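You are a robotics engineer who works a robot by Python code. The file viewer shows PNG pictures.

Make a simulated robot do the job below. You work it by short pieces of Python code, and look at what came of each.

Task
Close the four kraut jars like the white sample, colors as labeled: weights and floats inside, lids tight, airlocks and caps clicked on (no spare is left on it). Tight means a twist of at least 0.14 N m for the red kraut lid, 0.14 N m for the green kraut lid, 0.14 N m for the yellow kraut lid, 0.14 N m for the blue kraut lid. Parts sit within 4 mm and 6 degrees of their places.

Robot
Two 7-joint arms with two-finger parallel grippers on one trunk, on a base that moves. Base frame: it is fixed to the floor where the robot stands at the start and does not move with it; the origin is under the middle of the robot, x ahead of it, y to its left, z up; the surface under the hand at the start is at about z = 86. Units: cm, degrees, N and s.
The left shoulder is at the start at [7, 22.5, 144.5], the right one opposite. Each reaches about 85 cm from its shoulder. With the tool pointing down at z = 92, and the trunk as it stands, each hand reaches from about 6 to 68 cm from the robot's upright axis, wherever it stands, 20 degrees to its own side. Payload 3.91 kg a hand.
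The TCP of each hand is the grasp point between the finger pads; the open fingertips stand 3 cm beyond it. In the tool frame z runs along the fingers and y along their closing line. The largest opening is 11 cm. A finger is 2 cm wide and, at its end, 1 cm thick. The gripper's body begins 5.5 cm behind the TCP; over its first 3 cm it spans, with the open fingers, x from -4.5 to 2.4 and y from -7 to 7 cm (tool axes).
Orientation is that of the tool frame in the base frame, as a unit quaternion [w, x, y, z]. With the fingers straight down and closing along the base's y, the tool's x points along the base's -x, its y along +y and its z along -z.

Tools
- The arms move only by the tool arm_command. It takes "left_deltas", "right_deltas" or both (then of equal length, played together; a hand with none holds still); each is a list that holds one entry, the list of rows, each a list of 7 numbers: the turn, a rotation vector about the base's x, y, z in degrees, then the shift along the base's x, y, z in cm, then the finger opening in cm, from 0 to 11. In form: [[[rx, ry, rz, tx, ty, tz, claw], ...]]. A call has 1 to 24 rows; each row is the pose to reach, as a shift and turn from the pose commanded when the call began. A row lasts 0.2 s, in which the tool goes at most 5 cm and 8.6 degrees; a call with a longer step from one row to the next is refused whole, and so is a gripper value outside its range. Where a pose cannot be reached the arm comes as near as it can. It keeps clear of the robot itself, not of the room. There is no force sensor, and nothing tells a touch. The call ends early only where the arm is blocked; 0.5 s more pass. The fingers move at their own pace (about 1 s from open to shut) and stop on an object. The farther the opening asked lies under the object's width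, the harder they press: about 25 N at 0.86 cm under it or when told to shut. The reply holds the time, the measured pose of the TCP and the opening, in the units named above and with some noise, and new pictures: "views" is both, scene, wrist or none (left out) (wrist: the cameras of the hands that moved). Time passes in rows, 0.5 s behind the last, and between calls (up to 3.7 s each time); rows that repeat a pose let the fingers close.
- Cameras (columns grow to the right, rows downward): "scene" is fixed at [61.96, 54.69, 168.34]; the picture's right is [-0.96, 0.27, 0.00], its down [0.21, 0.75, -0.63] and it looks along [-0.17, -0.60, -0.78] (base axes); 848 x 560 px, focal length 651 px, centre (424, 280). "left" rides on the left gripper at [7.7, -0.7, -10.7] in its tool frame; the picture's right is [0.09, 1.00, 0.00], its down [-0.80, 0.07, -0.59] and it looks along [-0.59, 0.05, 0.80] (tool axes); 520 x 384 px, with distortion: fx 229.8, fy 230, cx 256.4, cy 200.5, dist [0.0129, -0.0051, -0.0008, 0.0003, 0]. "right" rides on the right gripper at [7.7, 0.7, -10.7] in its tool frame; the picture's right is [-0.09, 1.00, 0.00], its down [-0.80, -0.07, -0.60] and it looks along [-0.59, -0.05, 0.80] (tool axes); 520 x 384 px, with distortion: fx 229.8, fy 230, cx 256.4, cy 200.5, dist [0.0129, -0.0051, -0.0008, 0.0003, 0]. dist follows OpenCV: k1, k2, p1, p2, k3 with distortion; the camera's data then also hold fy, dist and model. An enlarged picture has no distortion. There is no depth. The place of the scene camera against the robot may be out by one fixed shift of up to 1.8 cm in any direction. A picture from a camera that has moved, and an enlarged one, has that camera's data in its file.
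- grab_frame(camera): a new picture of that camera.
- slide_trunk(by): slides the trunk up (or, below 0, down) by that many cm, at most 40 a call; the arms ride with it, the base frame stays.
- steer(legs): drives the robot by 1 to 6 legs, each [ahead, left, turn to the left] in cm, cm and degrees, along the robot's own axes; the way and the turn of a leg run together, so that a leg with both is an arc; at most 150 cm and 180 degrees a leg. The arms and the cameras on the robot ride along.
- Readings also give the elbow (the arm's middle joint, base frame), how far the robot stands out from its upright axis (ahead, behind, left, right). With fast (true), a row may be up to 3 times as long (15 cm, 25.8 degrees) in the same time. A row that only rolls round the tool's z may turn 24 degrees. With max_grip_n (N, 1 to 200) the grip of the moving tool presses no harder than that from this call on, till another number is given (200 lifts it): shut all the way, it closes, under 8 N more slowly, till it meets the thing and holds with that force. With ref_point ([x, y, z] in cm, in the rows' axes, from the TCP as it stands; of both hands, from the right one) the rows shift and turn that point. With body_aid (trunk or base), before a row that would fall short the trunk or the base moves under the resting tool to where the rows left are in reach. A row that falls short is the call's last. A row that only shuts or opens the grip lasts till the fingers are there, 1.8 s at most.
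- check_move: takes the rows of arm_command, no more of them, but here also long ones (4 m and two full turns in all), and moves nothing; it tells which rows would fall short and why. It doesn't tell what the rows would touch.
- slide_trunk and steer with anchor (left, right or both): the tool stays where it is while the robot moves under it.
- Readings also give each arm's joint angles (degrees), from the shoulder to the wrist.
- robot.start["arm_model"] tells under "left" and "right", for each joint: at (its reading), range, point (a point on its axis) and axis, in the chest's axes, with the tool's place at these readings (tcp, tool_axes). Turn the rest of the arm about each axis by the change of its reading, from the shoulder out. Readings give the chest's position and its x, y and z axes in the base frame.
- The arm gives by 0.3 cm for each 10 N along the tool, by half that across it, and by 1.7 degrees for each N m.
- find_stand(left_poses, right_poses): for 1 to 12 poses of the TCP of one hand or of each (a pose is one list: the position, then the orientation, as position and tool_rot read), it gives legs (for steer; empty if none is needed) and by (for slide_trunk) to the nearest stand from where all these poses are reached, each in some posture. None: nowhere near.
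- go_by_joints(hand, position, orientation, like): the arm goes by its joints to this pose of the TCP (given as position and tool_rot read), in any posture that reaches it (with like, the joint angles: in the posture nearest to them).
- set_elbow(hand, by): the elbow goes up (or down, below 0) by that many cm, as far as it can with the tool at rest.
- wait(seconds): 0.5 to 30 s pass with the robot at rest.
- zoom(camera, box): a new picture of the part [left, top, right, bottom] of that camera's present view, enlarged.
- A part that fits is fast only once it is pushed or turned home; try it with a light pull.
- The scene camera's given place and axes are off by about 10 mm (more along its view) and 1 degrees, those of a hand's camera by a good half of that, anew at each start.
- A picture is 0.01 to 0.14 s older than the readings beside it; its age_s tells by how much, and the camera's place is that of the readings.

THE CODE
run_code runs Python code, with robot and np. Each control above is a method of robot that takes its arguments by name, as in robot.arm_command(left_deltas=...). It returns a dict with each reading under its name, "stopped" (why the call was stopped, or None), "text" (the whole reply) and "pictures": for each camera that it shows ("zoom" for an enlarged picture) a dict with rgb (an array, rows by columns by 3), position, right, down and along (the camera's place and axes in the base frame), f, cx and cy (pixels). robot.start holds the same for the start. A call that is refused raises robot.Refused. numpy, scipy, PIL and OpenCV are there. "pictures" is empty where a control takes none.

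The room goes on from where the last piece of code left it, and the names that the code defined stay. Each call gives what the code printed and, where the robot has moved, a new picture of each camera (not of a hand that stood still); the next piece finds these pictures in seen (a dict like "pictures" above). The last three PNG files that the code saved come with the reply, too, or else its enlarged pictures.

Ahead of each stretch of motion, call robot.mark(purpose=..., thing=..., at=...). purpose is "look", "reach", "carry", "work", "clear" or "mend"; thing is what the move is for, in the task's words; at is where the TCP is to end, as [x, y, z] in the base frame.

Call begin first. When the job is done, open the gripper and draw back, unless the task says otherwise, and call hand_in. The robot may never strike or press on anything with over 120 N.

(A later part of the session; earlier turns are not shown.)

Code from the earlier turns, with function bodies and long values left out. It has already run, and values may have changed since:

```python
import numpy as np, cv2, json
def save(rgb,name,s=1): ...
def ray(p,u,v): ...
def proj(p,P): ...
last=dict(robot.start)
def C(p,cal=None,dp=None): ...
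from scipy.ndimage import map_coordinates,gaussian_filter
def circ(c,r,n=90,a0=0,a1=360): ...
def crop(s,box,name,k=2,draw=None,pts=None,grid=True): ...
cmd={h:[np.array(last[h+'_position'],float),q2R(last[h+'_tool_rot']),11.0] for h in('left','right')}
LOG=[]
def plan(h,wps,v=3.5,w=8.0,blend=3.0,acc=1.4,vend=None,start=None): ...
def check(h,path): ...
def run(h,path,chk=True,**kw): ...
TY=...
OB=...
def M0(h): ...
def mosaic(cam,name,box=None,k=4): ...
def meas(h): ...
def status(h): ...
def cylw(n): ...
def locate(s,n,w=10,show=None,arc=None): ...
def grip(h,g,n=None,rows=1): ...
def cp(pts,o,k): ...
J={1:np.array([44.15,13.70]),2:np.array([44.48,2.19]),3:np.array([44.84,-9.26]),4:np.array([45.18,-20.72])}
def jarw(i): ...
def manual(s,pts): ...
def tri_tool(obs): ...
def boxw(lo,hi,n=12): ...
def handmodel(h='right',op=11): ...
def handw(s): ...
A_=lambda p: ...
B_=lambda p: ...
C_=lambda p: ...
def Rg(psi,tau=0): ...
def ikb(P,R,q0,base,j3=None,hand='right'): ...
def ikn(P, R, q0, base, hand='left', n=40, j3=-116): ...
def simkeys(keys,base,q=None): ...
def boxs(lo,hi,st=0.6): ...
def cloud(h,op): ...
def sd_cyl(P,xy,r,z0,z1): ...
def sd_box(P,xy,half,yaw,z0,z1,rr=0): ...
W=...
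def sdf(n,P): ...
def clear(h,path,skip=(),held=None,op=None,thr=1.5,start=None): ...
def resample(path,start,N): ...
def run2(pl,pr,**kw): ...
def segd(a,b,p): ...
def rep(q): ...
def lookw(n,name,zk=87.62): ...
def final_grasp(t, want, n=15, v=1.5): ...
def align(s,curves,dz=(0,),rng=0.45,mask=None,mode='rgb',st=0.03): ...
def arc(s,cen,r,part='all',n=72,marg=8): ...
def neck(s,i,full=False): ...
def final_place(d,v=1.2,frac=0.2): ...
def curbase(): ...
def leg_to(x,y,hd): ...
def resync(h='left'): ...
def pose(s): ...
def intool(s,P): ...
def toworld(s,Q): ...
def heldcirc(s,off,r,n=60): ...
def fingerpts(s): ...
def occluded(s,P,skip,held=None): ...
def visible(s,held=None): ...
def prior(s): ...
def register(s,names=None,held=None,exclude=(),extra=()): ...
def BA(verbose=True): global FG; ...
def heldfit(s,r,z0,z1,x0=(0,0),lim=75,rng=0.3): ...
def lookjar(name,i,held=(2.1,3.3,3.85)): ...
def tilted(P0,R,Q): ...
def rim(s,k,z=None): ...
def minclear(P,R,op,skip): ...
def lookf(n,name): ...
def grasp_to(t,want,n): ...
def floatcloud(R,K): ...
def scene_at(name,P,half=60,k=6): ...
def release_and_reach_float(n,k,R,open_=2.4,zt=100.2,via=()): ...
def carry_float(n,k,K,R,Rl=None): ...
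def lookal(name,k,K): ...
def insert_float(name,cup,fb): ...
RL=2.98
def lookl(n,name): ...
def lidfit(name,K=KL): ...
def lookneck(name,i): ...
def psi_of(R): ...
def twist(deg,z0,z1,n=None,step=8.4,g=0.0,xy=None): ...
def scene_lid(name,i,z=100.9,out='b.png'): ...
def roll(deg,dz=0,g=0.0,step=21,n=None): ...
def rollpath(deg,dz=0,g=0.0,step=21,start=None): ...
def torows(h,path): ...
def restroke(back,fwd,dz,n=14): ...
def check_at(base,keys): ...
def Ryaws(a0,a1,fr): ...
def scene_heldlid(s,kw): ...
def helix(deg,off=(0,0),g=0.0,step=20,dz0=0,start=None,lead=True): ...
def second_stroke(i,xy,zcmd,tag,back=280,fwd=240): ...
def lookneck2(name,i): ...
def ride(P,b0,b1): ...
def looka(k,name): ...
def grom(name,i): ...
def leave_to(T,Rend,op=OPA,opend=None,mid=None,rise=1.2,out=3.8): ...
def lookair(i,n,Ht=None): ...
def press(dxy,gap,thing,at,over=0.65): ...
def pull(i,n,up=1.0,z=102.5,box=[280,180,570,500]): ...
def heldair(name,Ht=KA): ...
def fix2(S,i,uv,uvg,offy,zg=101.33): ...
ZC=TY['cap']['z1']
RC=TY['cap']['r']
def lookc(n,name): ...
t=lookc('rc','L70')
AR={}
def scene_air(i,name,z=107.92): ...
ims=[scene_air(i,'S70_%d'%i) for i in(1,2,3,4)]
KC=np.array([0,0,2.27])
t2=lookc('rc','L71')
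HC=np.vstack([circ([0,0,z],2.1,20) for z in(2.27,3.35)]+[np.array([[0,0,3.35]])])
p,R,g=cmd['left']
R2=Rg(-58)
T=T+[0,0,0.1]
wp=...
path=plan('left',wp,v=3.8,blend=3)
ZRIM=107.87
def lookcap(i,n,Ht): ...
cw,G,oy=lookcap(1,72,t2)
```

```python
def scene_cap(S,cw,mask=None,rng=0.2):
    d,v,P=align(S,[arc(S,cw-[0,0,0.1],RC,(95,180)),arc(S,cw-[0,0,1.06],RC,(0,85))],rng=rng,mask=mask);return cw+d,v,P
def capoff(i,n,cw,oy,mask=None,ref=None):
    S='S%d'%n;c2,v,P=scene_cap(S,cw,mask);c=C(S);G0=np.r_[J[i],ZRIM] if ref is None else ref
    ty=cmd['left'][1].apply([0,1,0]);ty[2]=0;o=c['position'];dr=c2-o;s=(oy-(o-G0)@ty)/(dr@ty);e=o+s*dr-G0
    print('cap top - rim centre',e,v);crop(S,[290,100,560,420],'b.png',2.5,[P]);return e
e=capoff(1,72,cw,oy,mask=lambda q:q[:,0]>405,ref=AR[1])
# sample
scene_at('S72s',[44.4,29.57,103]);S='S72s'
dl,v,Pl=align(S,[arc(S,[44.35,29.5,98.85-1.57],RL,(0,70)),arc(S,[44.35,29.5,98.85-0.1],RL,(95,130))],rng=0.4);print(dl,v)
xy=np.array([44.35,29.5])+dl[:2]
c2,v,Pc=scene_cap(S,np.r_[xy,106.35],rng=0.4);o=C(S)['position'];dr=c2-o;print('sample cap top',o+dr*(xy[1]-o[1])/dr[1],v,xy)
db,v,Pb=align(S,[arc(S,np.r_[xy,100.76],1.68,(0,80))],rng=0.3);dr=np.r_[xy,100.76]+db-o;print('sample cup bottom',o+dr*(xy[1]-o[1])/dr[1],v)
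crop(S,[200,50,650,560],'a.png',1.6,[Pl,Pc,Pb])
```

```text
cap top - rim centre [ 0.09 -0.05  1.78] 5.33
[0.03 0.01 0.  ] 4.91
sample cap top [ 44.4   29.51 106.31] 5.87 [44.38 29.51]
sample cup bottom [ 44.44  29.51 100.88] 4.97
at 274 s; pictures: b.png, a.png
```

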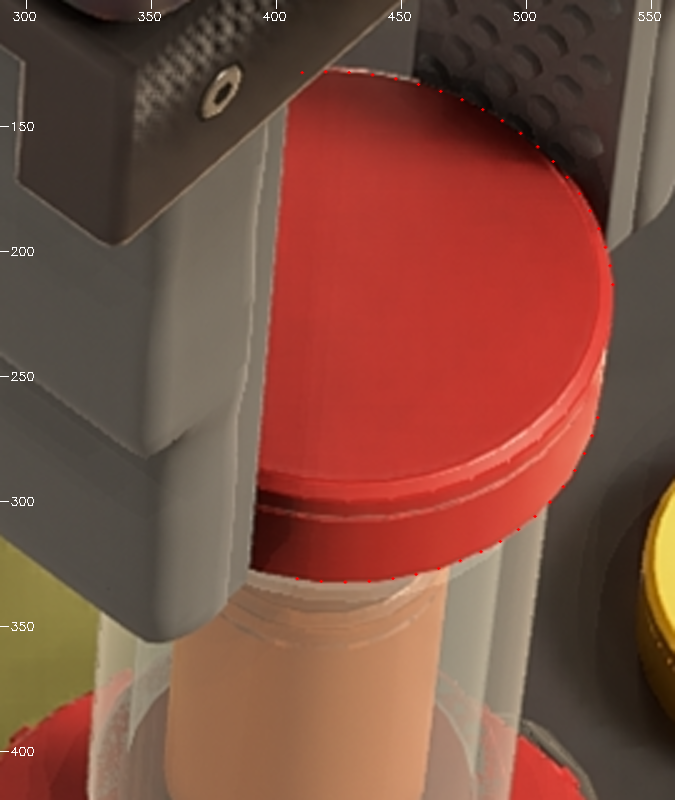

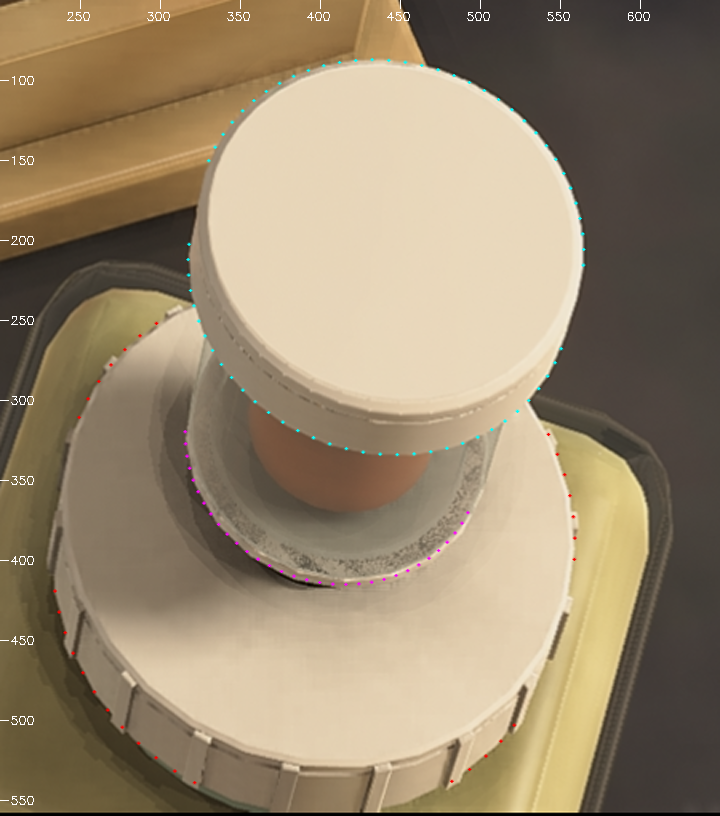

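```python
def presscap(e,thing,at,over=0.62):
    p0,R,g=cmd['left'];p0=p0.copy();gap=e[2]-1.06;tot=e[2]-0.3+over
    robot.mark(purpose="work",thing=thing,at=at)
    zs=np.r_[gap*0.35,np.linspace(gap-0.1,tot-0.15,5),tot]
    run('left',[(p0+[-e[0],-e[1],-z],R,0) for z in zs])
def seat(i,n,mask=None,z=108.2):
    S='S%d'%n;scene_at(S,[*J[i],107.5]);c2,v,P=scene_cap(S,np.r_[J[i],z],mask,rng=0.6);o=C(S)['position'];dr=c2-o;Pz=o+dr*(J[i][1]-o[1])/dr[1];print('cap top',Pz,v)
    return crop(S,[290,130,560,520],None,2.4,[P,circ([*J[i],102.71],1.68,24)])
presscap(np.array([0.09,-0.05,1.75]),"red cap",[44.15,13.75,110.5])
mk=lambda q:q[:,0]>405
im1=seat(1,73,mk);save(im1,'b.png')
mosaic('left','L73');crop('L73',[840,330,1180,850],'a.png',1.7)
```

```text
left t 275.4 pos [ 44.14  13.7  110.37] err [ 0.25 -0.03  0.62] rot err [-0.19  0.07 -0.37] read-cam [0.   0.1  0.01] open 3.97 
  q [115.5, 74.3, -121.6, 140.7, -80.2, -1.0, 116.0] elbow [39.61, 41.6, 141.32] chest [7.01, -0.69, 138.46]
cap top [ 44.14  13.74 108.15] 5.16
at 275 s; pictures: scene, left, b.png, a.png
```

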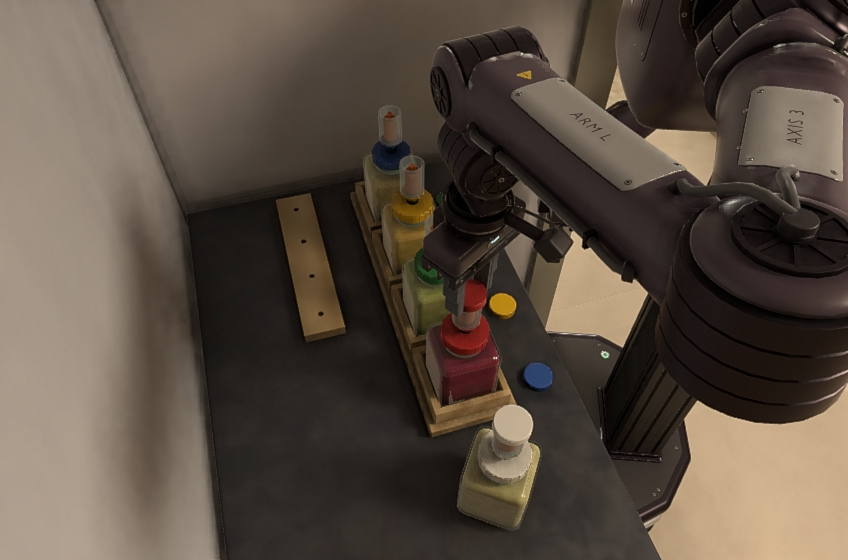

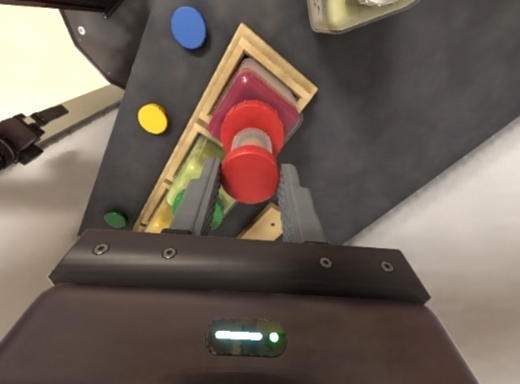

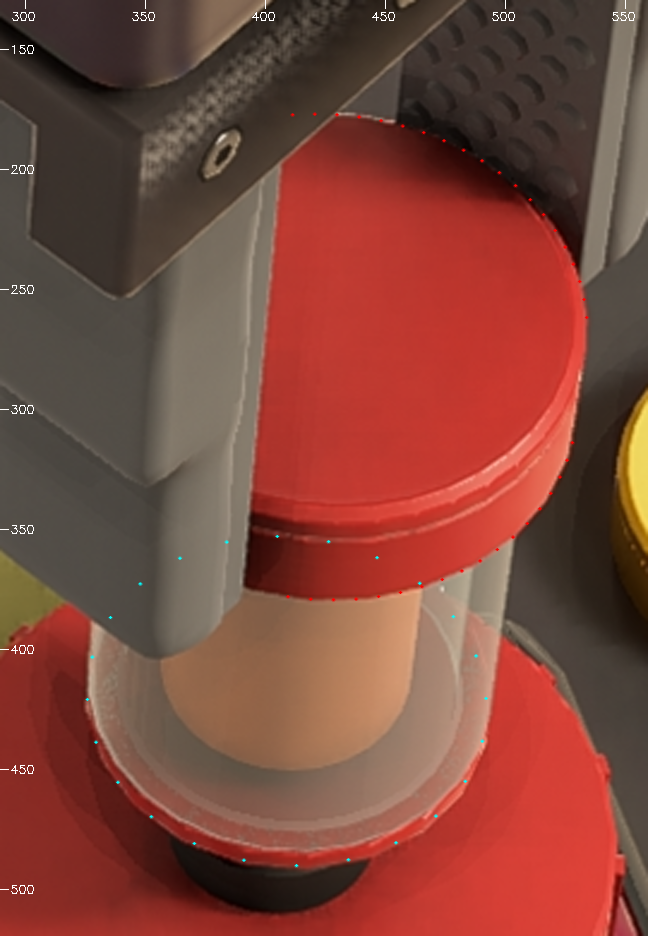

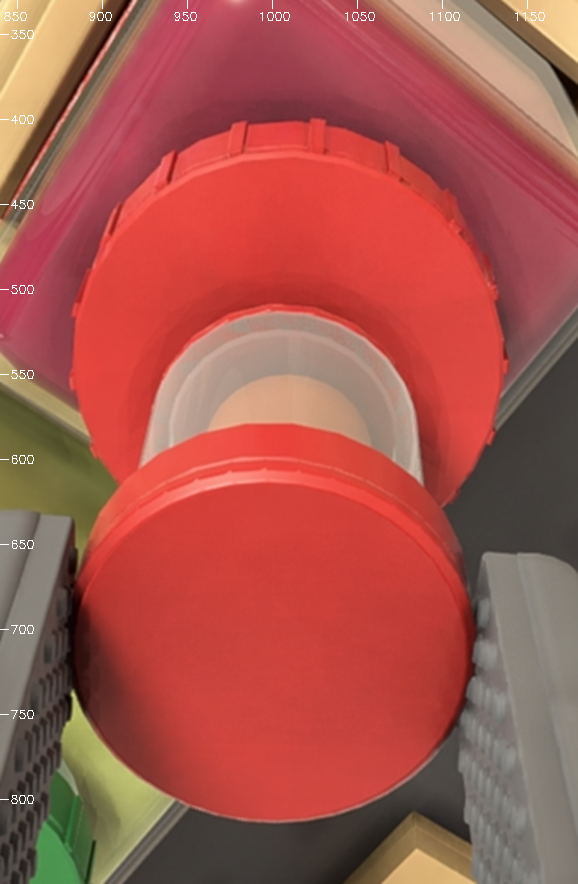

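```python
def pullcap(i,n,mask,up=0.88):
    p,R,g=cmd['left']
    run('left',[(p+[0,0,u],R,0) for u in(0.4*up,0.8*up,up)])
    return seat(i,n,mask)
robot.mark(purpose="work",thing="red cap",at=[44.15,13.75,110.7])
im2=pullcap(1,74,mk);save(np.hstack([im1,im2]),'b.png')
```

```text
left t 276.5 pos [ 44.02  13.73 110.63] err [ 0.13 -0.    0.  ] rot err [-0.23  0.28 -0.37] read-cam [ 0.06  0.07 -0.01] open 3.97 
  q [115.9, 74.4, -120.9, 141.1, -80.9, -0.1, 116.3] elbow [39.51, 41.69, 141.63] chest [7.03, -0.71, 138.46]
cap top [ 44.1   13.74 108.43] 5.23
at 277 s; pictures: scene, left, b.png
```

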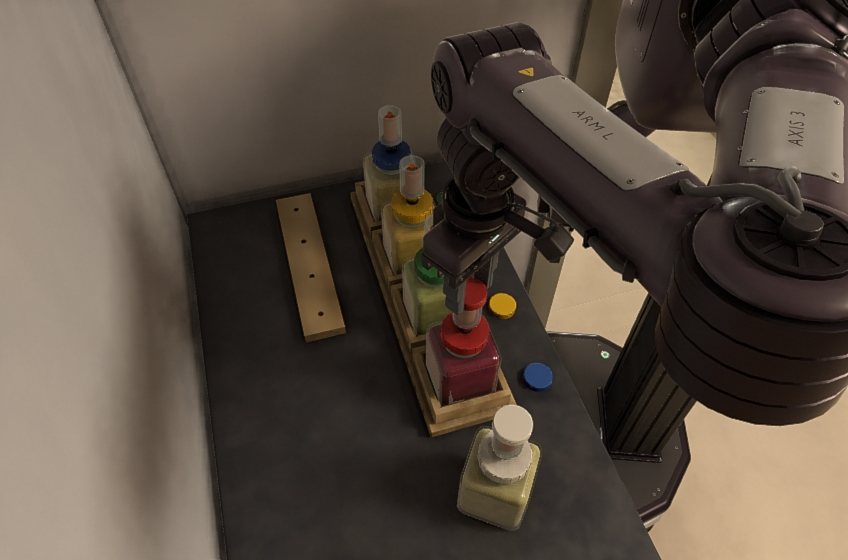

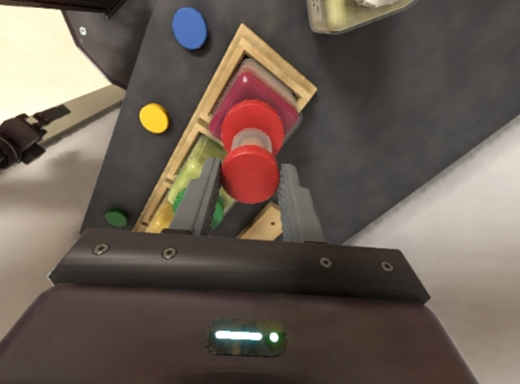

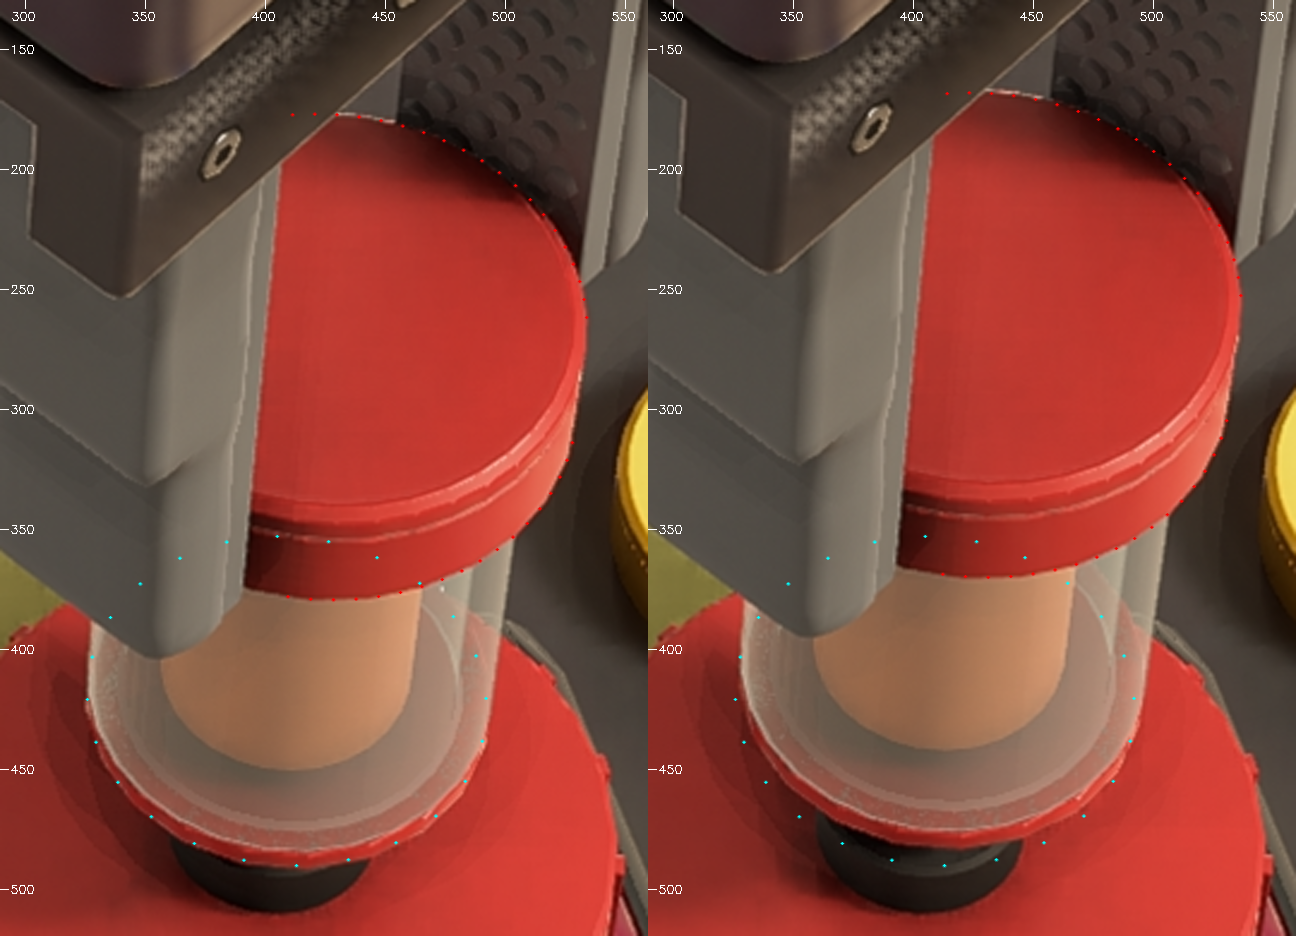

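```python
bx=[300,400,540,540]
D=[circ([*J[1],102.71],1.68,24),circ([*J[1],100.8],0.9,24)]
save(np.vstack([np.hstack([crop('S72',bx,None,3.5,D),crop('S73',bx,None,3.5,D)]),np.hstack([crop('S74',bx,None,3.5,D),crop('S73',bx,None,3.5)])]),'b.png')
for l in LOG[-26:]: print(l['clock'],l['left_position'],l['left_opening'],l['left_joint angles'],l['chest position'])
```

```text
229.3 [44.98, -9.15, 107.15] 3.32 [100.5, 22.3, -109.5, 112.5, -71.8, 3.3, 161.9] [7.03, -0.75, 137.75]
229.7 [44.99, -9.14, 107.16] 3.32 [100.5, 22.3, -109.5, 112.4, -71.9, 3.3, 161.9] [7.05, -0.74, 137.76]
230.9 [44.86, -9.16, 107.35] 5.61 [100.8, 22.4, -109.2, 112.5, -72.1, 3.8, 161.9] [7.01, -0.7, 137.78]
233.0 [61.19, -17.7, 98.39] 5.61 [91.0, -1.0, -124.0, 55.6, -61.6, 19.8, 120.7] [6.98, -0.68, 137.33]
235.3 [61.12, -17.53, 93.48] 3.31 [84.3, -3.8, -126.1, 48.3, -58.3, 18.4, 118.7] [6.97, -0.67, 137.33]
237.8 [45.14, -20.78, 108.82] 3.31 [103.7, 0.5, -110.1, 89.7, -70.0, 14.0, 148.8] [6.95, -0.68, 137.63]
239.3 [45.06, -20.69, 107.18] 3.31 [101.9, -0.2, -111.9, 88.6, -68.4, 12.6, 148.6] [6.92, -0.71, 137.89]
240.1 [45.08, -20.69, 107.19] 3.31 [102.0, 0.0, -111.6, 89.1, -68.6, 12.6, 148.7] [7.13, -0.82, 137.87]
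241.7 [45.22, -20.73, 107.41] 5.58 [102.2, 0.1, -111.5, 89.0, -68.7, 12.8, 148.6] [7.09, -0.82, 137.91]
243.8 [61.15, -24.9, 98.38] 5.58 [88.0, -11.3, -125.9, 43.9, -56.1, 19.8, 123.4] [7.03, -0.66, 137.71]
246.2 [61.19, -25.01, 93.34] 3.29 [80.1, -15.0, -127.9, 33.2, -54.0, 19.5, 119.5] [6.92, -0.81, 137.31]
249.5 [44.42, 2.38, 108.71] 3.29 [104.9, 49.3, -112.6, 135.5, -72.4, -7.2, 158.5] [7.12, -0.69, 137.71]
251.1 [44.39, 2.21, 107.11] 3.29 [102.1, 48.1, -113.8, 133.7, -71.1, -10.3, 157.6] [6.86, -0.56, 137.79]
251.9 [44.42, 2.24, 107.13] 3.29 [102.2, 48.5, -113.5, 134.1, -71.3, -10.2, 157.7] [7.05, -0.66, 137.7]
252.9 [44.46, 2.21, 107.31] 5.58 [102.4, 48.4, -113.3, 134.1, -71.5, -9.7, 157.9] [7.02, -0.64, 137.74]
255.3 [60.99, -9.98, 98.44] 5.58 [90.0, 15.7, -117.8, 71.9, -63.2, 8.5, 122.9] [6.95, -0.73, 138.15]
257.6 [60.97, -10.25, 93.18] 3.21 [83.6, 12.4, -119.4, 64.3, -59.4, 7.3, 120.2] [6.93, -0.71, 138.15]
261.3 [44.29, 13.62, 108.66] 3.21 [111.4, 73.2, -121.0, 139.1, -78.7, -3.6, 115.5] [7.04, -0.56, 138.2]
262.9 [44.24, 13.59, 106.89] 3.21 [108.4, 72.6, -122.2, 137.9, -76.4, -7.0, 114.5] [6.89, -0.57, 138.15]
263.7 [44.26, 13.59, 106.91] 3.21 [108.4, 72.8, -121.8, 138.3, -76.7, -6.8, 114.8] [7.14, -0.66, 138.12]
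264.8 [44.14, 13.65, 107.42] 5.66 [108.8, 73.0, -121.5, 138.5, -77.2, -6.2, 114.9] [6.98, -0.61, 138.09]
267.5 [65.95, 7.1, 91.38] 6.12 [84.2, 35.5, -123.1, 71.7, -53.9, 6.4, 99.0] [7.03, -0.66, 138.1]
270.2 [65.73, 7.22, 89.25] 3.97 [82.6, 34.1, -124.9, 69.7, -50.9, 6.8, 99.7] [7.14, -0.72, 137.98]
273.8 [44.25, 13.71, 111.79] 3.97 [118.2, 74.4, -120.3, 141.5, -82.2, 2.5, 116.8] [7.01, -0.77, 138.34]
275.4 [44.14, 13.8, 110.38] 3.97 [115.5, 74.3, -121.6, 140.7, -80.2, -1.0, 116.0] [7.01, -0.69, 138.46]
276.5 [44.08, 13.8, 110.62] 3.97 [115.9, 74.4, -120.9, 141.1, -80.9, -0.1, 116.3] [7.03, -0.71, 138.46]
at 277 s; pictures: b.png
```

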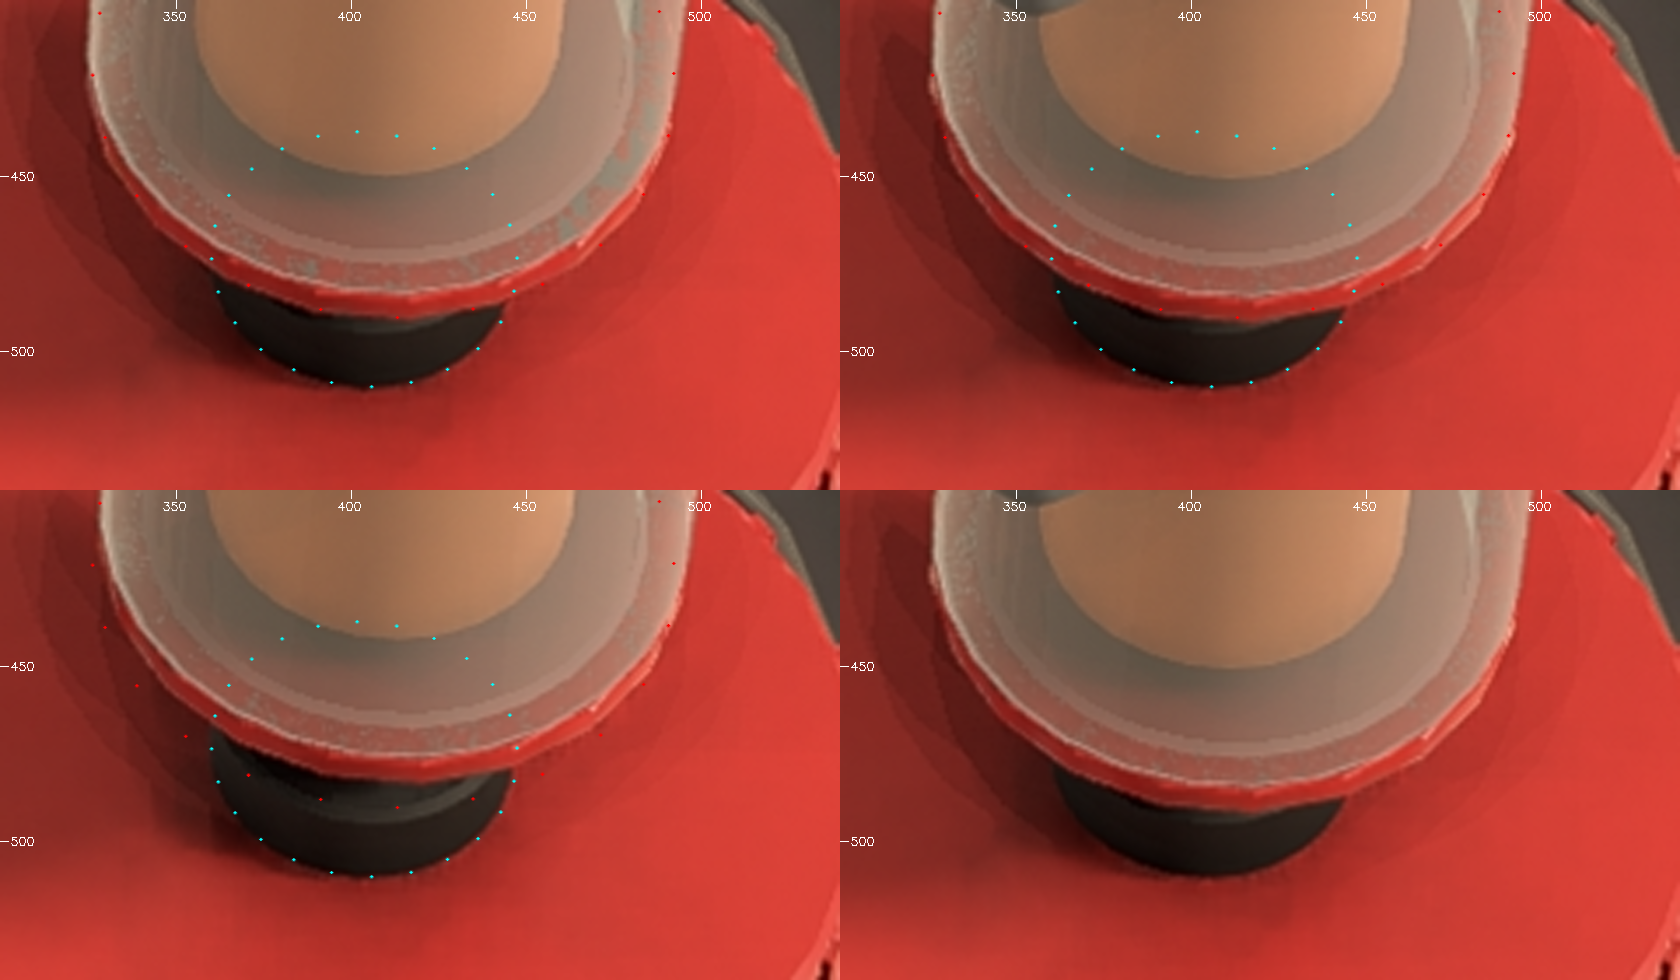

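```python
def edgeprof(S,i,z0=102.2,z1=103.3,r=1.68,ang=(0,20),st=0.01):
    c=C(S);F=gaussian_filter(c['rgb'].astype(float),(0.7,0.7,0));zs=np.arange(z0,z1,st);out=[]
    for z in zs:
        q=proj(c,arc(S,[*J[i],z],r,ang,n=360)[0]);out.append([map_coordinates(F[...,k],[q[:,1],q[:,0]],order=1).mean() for k in range(3)])
    g=np.linalg.norm(np.gradient(np.array(out),axis=0),axis=1);g=gaussian_filter(g,1.5)
    pk=[k for k in range(2,len(g)-2) if g[k]==g[k-2:k+3].max() and g[k]>0.25*g.max()]
    return [(round(float(zs[k]+st*0.5*(g[k-1]-g[k+1])/(g[k-1]-2*g[k]+g[k+1])),3),round(float(g[k]),1)) for k in pk]
for i,Ss in((1,['S68','S69','S70_1','S72','S73','S74']),(3,['S54','S55','S56','S57']),(4,['S59','S60']),(2,['S64','S65'])):
    for S in Ss: print(i,S,'cup',edgeprof(S,i,ang=(0,12)),'grommet foot',edgeprof(S,i,100.55,101.0,0.9,(0,30)))
for i in(3,4):
    scene_at('S74_%d'%i,[*J[i],102.5]);S='S74_%d'%i;print(i,'now','cup',edgeprof(S,i,ang=(0,12)),'grommet foot',edgeprof(S,i,100.55,101.0,0.9,(0,30)))
save(np.hstack([crop('S74_%d'%i,[280,60,570,500],None,2) for i in(3,4)]),'b.png')
```

```text
1 S68 cup [(102.701, 8.0), (102.94, 9.7), (103.26, 3.7)] grommet foot [(100.783, 7.7)]
1 S69 cup [(102.694, 8.0), (102.935, 10.3), (103.254, 3.8)] grommet foot [(100.788, 7.5)]
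1 S70_1 cup [(102.692, 8.9), (102.931, 9.5), (103.251, 3.9)] grommet foot [(100.785, 7.2)]
1 S72 cup [(102.692, 8.7), (102.928, 9.1), (103.256, 3.7)] grommet foot [(100.781, 7.9)]
1 S73 cup [(102.667, 9.2), (102.907, 9.0), (103.225, 3.9)] grommet foot [(100.785, 8.1)]
1 S74 cup [(102.546, 2.7), (102.976, 9.6), (103.21, 9.4)] grommet foot [(100.785, 7.8)]
3 S54 cup [(102.329, 12.4), (102.898, 5.9), (102.959, 5.4)] grommet foot [(100.784, 10.8)]
3 S55 cup [(102.327, 12.4), (102.896, 6.3)] grommet foot [(100.781, 10.9)]
3 S56 cup [(102.314, 11.8), (102.707, 3.0), (102.889, 6.3)] grommet foot [(100.769, 9.5)]
3 S57 cup [(102.335, 13.0), (102.722, 6.4), (102.944, 7.6)] grommet foot [(100.788, 10.7)]
4 S59 cup [(102.685, 4.2), (102.949, 13.3), (103.112, 4.2)] grommet foot [(100.585, 1.1), (100.79, 2.5)]
4 S60 cup [(102.701, 4.0), (102.956, 10.9), (103.117, 5.1)] grommet foot [(100.583, 0.9), (100.791, 3.1)]
2 S64 cup [(102.305, 3.4), (102.425, 2.8), (102.496, 4.3), (102.716, 2.8), (102.933, 5.8), (103.155, 1.8)] grommet foot [(100.771, 5.8)]
2 S65 cup [(102.295, 3.3), (102.424, 1.9), (102.491, 3.9), (102.7, 2.8), (102.917, 5.5), (103.16, 1.7)] grommet foot [(100.764, 6.1)]
3 now cup [(102.336, 12.7), (102.721, 6.2), (102.941, 6.7), (103.143, 3.4)] grommet foot [(100.786, 11.6)]
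4 now cup [(102.687, 5.0), (102.944, 14.2), (103.112, 4.3)] grommet foot [(100.585, 1.0), (100.785, 2.7)]
at 277 s; pictures: b.png
```

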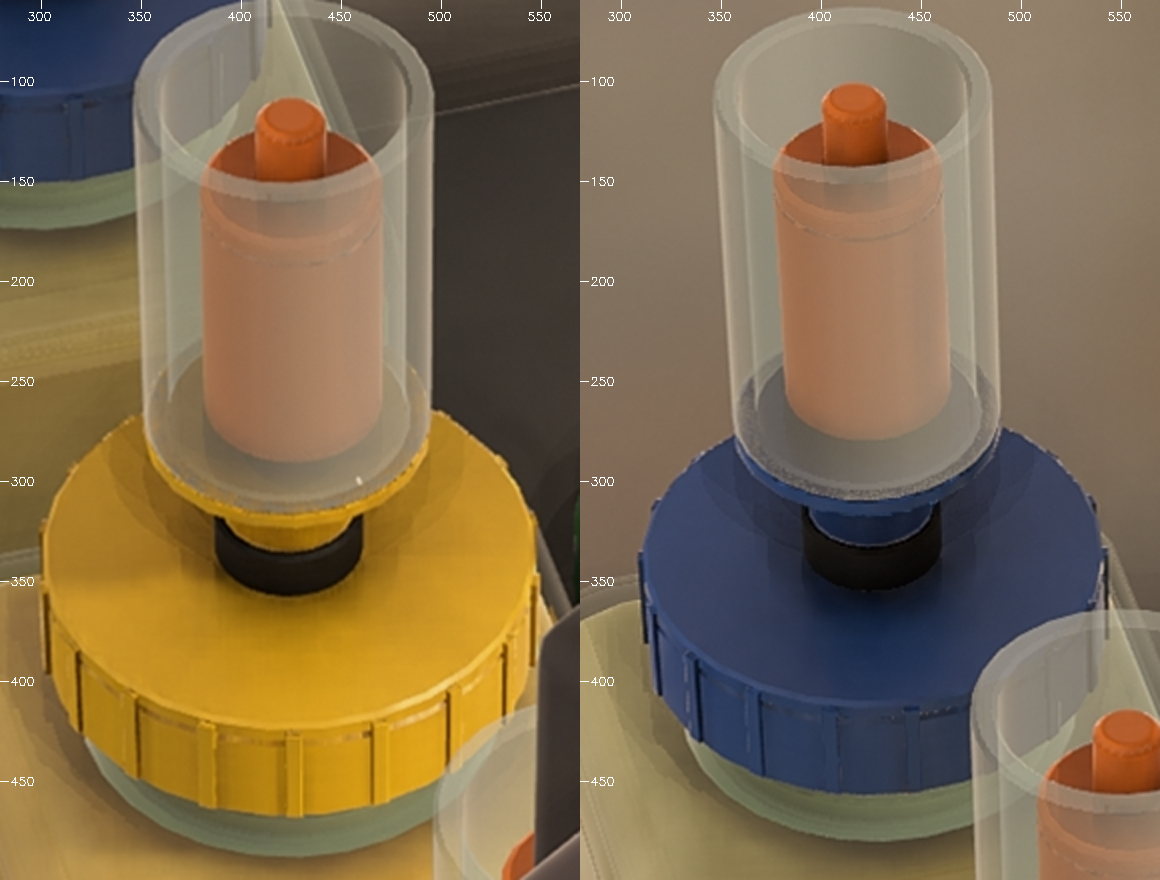

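```python
p,R,g=cmd['left']
robot.mark(purpose="mend",thing="red airlock",at=[44.15,13.75,111.9])
run('left',[(p+[0.04*f,0,1.25*f],R,0) for f in(0.3,0.75,1)])
cw,G,oy=lookcap(1,75,t2)
e=capoff(1,75,cw,oy,mask=mk,ref=AR[1])
scene_at('S75b',[*J[1],102.5])
crop('S75b',[330,150,520,380],'b.png',4,[circ([*J[1],101.33],0.9,24),circ([*J[1],101.33],0.42,24),circ([*J[1],101.33+0.6],0.41,24)])
```

```text
left t 277.6 pos [ 44.13  13.87 111.83] err [ 0.21  0.14 -0.05] rot err [-0.29  0.33 -0.49] read-cam [-0.02 -0.01  0.08] open 3.97 
  q [117.5, 75.0, -119.3, 141.7, -82.8, 2.5, 116.6] elbow [39.12, 42.15, 141.63] chest [7.01, -0.7, 138.46]
register L75 dp [-0.08  0.02 -0.01 -0.02  0.03  0.15] prior [-0.03 -0.    0.04 -0.01 -0.01  0.04] tcp [ 44.11  13.9  111.98] {'bc': 0.7, 'yc': 0.9, 'gc': 0.3}
cap top [ 44.15  13.8  109.63] 4.93 tool [-0.1  -0.    2.35]  cup [ 44.39  13.41 107.87] 3.88 off along tool y 0.005522991982722349
cap top - rim centre [-0.03  0.05  1.78] 5.03
at 278 s; pictures: scene, left, a.png, b.png
```

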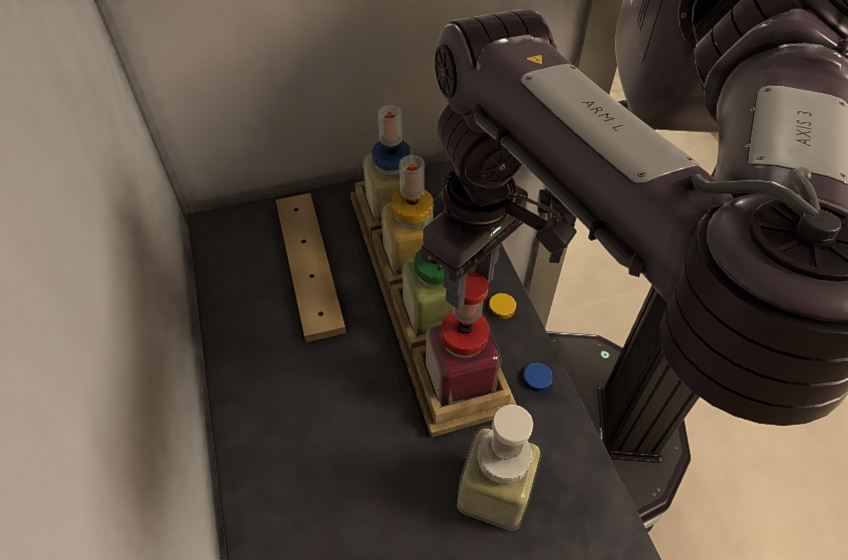

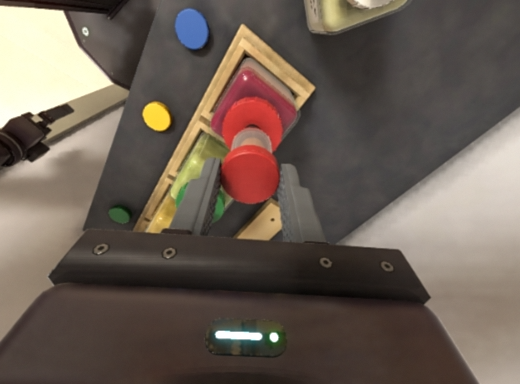

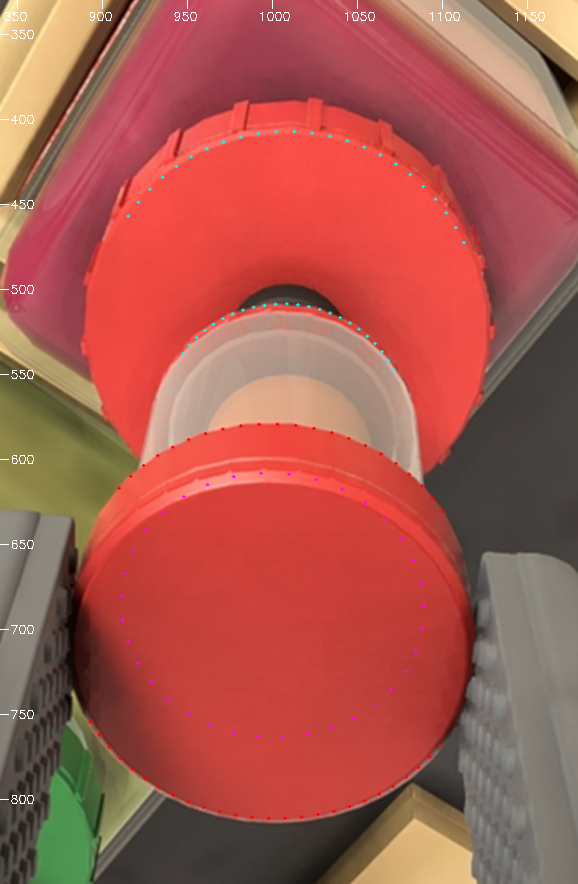

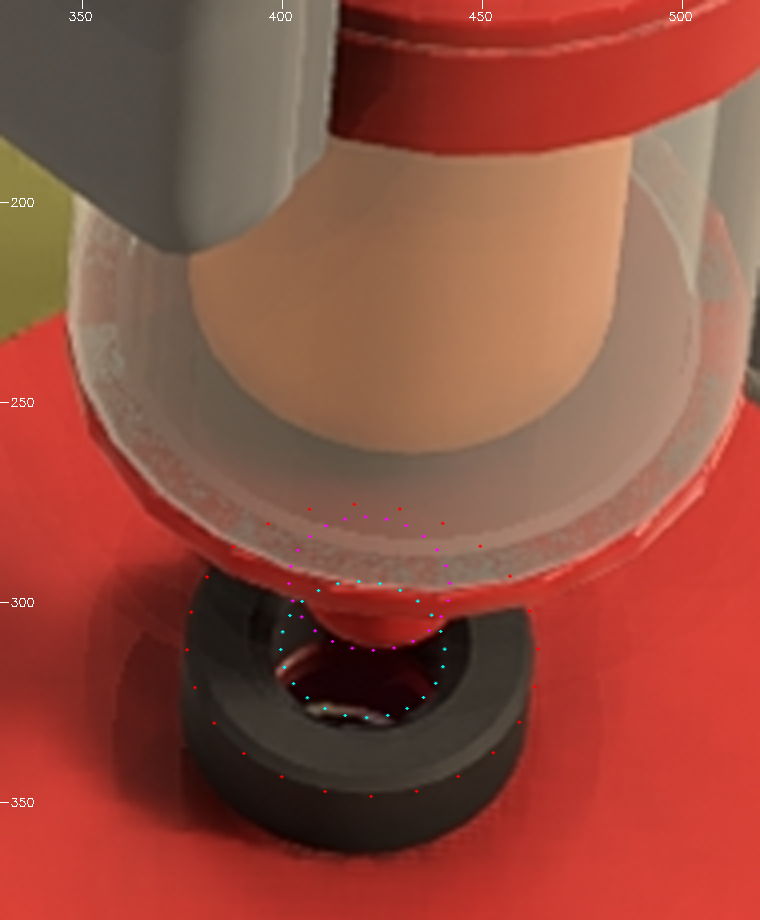

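```python
L='L75';x,y=J[1]
d,v,P=align(L,[arc(L,[x,y,100.8-1.57],RL,(0,60)),arc(L,[x,y,100.8],0.9,(0,35))],rng=0.2);G=np.r_[x,y,101.33]+d
wb=cw-[0,0,5.45];d2,v2,P2=align(L,[arc(L,wb+[0,0,0.24],1.68,(0,75))],rng=0.12);wb=wb+d2
ty=cmd['left'][1].apply([0,1,0]);print(G,v,wb,v2,(cw-G)[:2]@ty[:2],(wb-G)[:2]@ty[:2])
crop(L,[860,360,1160,640],'a.png',3,[P,P2])
S='S75b';db,vb,Pb=align(S,[arc(S,wb+[0,0,0.24],1.68,(0,100))],rng=0.2);crop(S,[330,150,520,380],'b.png',4,[Pb])
q=proj(C(S),wb+db)[0];e1=fix2(S,1,q,(419.4,312),(wb-G)[:2]@ty[:2]);e2=fix2(S,1,(423.7,294.8),(419.4,312),(wb-G)[:2]@ty[:2])
```

```text
[ 44.16  13.75 101.33] 4.98 [ 44.11  13.85 104.18] 5.79 0.017686096630156512 0.011254975734140398
held part - seat [-0.04  0.08  2.86] q0 [420.18 311.83]
held part - seat [-0.03  0.06  0.71] q0 [420.18 311.83]
at 278 s; pictures: a.png, b.png
```

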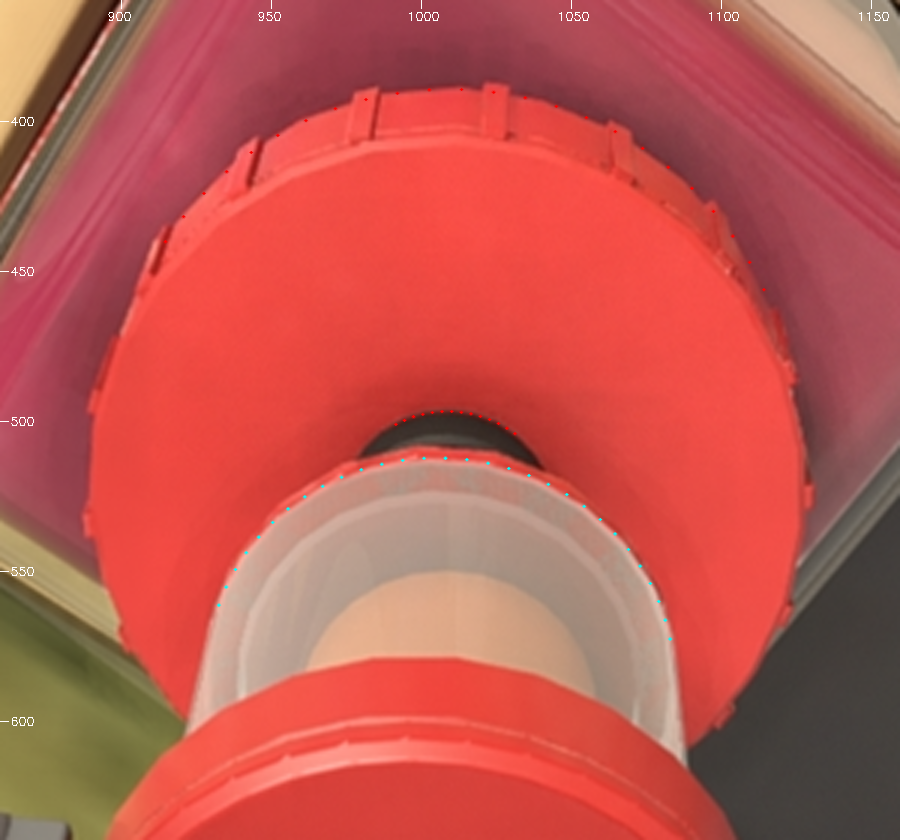

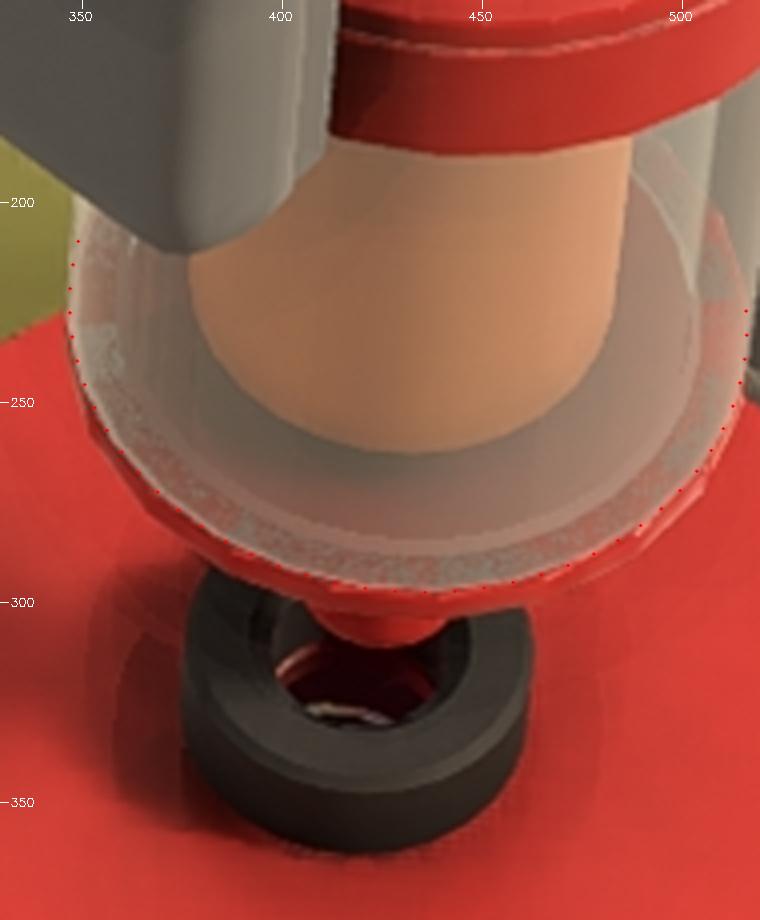

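```python
p0,R,g=cmd['left'];p0=p0.copy()
robot.mark(purpose="mend",thing="red airlock",at=[44.15,13.75,110.5])
run('left',[(p0+[0.04,-0.06,-z],R,0) for z in(0.25,0.55,0.9,1.25,1.6,1.9,2.1)])
im1=seat(1,76,mk);print(edgeprof('S76',1,ang=(0,12)))
save(im1,'b.png')
```

```text
left t 279.2 pos [ 44.02  13.64 110.29] err [ 0.05 -0.04  0.51] rot err [-0.24  0.15 -0.52] read-cam [0.15 0.1  0.05] open 3.97 
  q [117.2, 73.7, -123.6, 140.5, -79.4, -0.9, 116.1] elbow [39.53, 41.49, 141.83] chest [7.03, -0.62, 138.31]
cap top [ 44.22  13.74 108.26] 5.12
[(102.741, 9.2), (102.982, 9.6)]
at 279 s; pictures: scene, left, b.png
```

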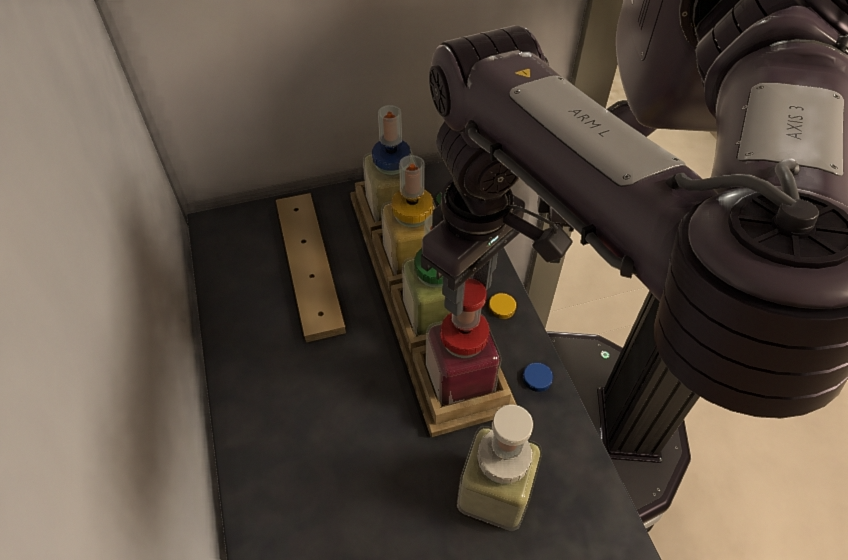

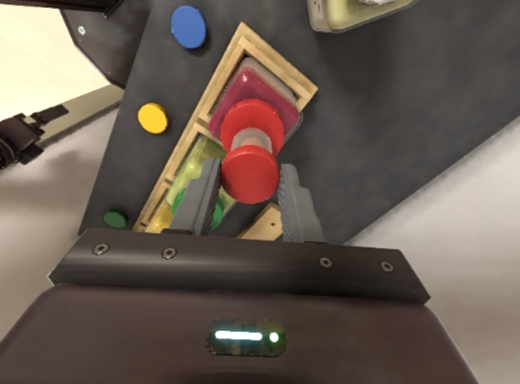

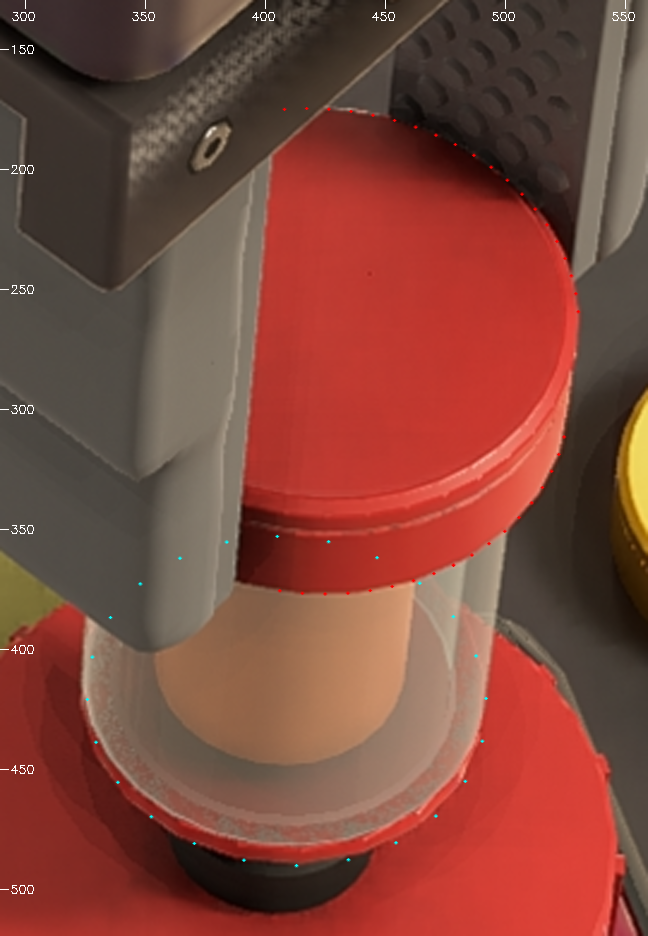

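```python
p,R,g=cmd['left']
run('left',[(p+[-0.03,0.03,-0.12],R,0),(p+[-0.04,0.04,-0.22],R,0)])
im2=seat(1,77,mk);print(edgeprof('S77',1,ang=(0,12)))
save(np.hstack([im1,im2]),'b.png')
```

```text
left t 280.0 pos [ 44.07  13.65 110.16] err [ 0.14 -0.06  0.6 ] rot err [-0.26 -0.07 -0.4 ] read-cam [-0.01  0.06  0.2 ] open 3.95 
  q [117.0, 73.8, -123.6, 140.7, -79.3, -1.2, 116.2] elbow [39.6, 41.34, 141.6] chest [7.02, -0.64, 138.29]
cap top [ 44.23  13.74 108.31] 5.01
[(102.759, 8.9), (103.002, 9.6)]
at 280 s; pictures: scene, b.png
```

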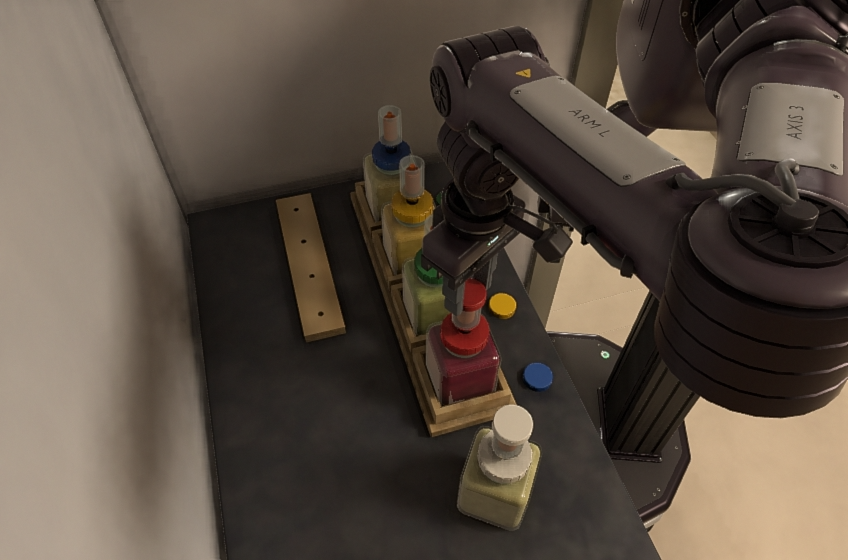

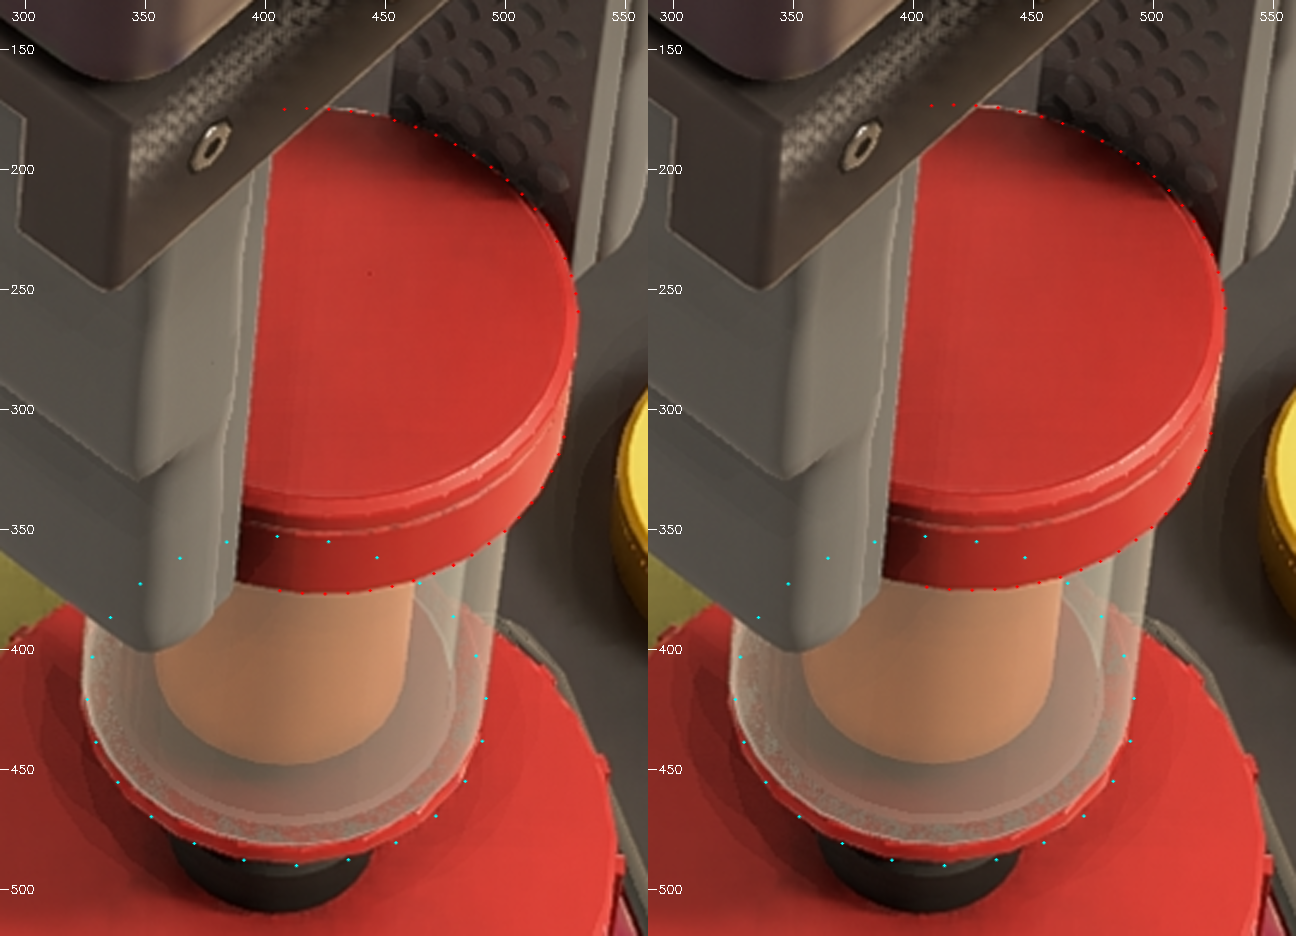

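```python
robot.mark(purpose="work",thing="red airlock",at=[44.15,13.75,110.6])
im3=pullcap(1,78,mk,up=0.95);print(edgeprof('S78',1,ang=(0,12)));save(np.hstack([im2,im3]),'b.png');print(cmd['left'][0])
```

```text
left t 281.0 pos [ 44.07  13.85 110.6 ] err [0.14 0.13 0.09] rot err [-0.42  0.26 -0.39] read-cam [ 0.07  0.   -0.  ] open 3.99 
  q [117.5, 74.4, -123.0, 140.9, -80.0, -0.2, 115.9] elbow [39.44, 41.49, 141.81] chest [6.88, -0.73, 138.43]
cap top [ 44.16  13.74 108.42] 5.07
[(102.547, 2.7), (102.916, 10.2), (103.158, 9.2)]
[ 43.93  13.72 110.51]
at 281 s; pictures: scene, left, b.png
```

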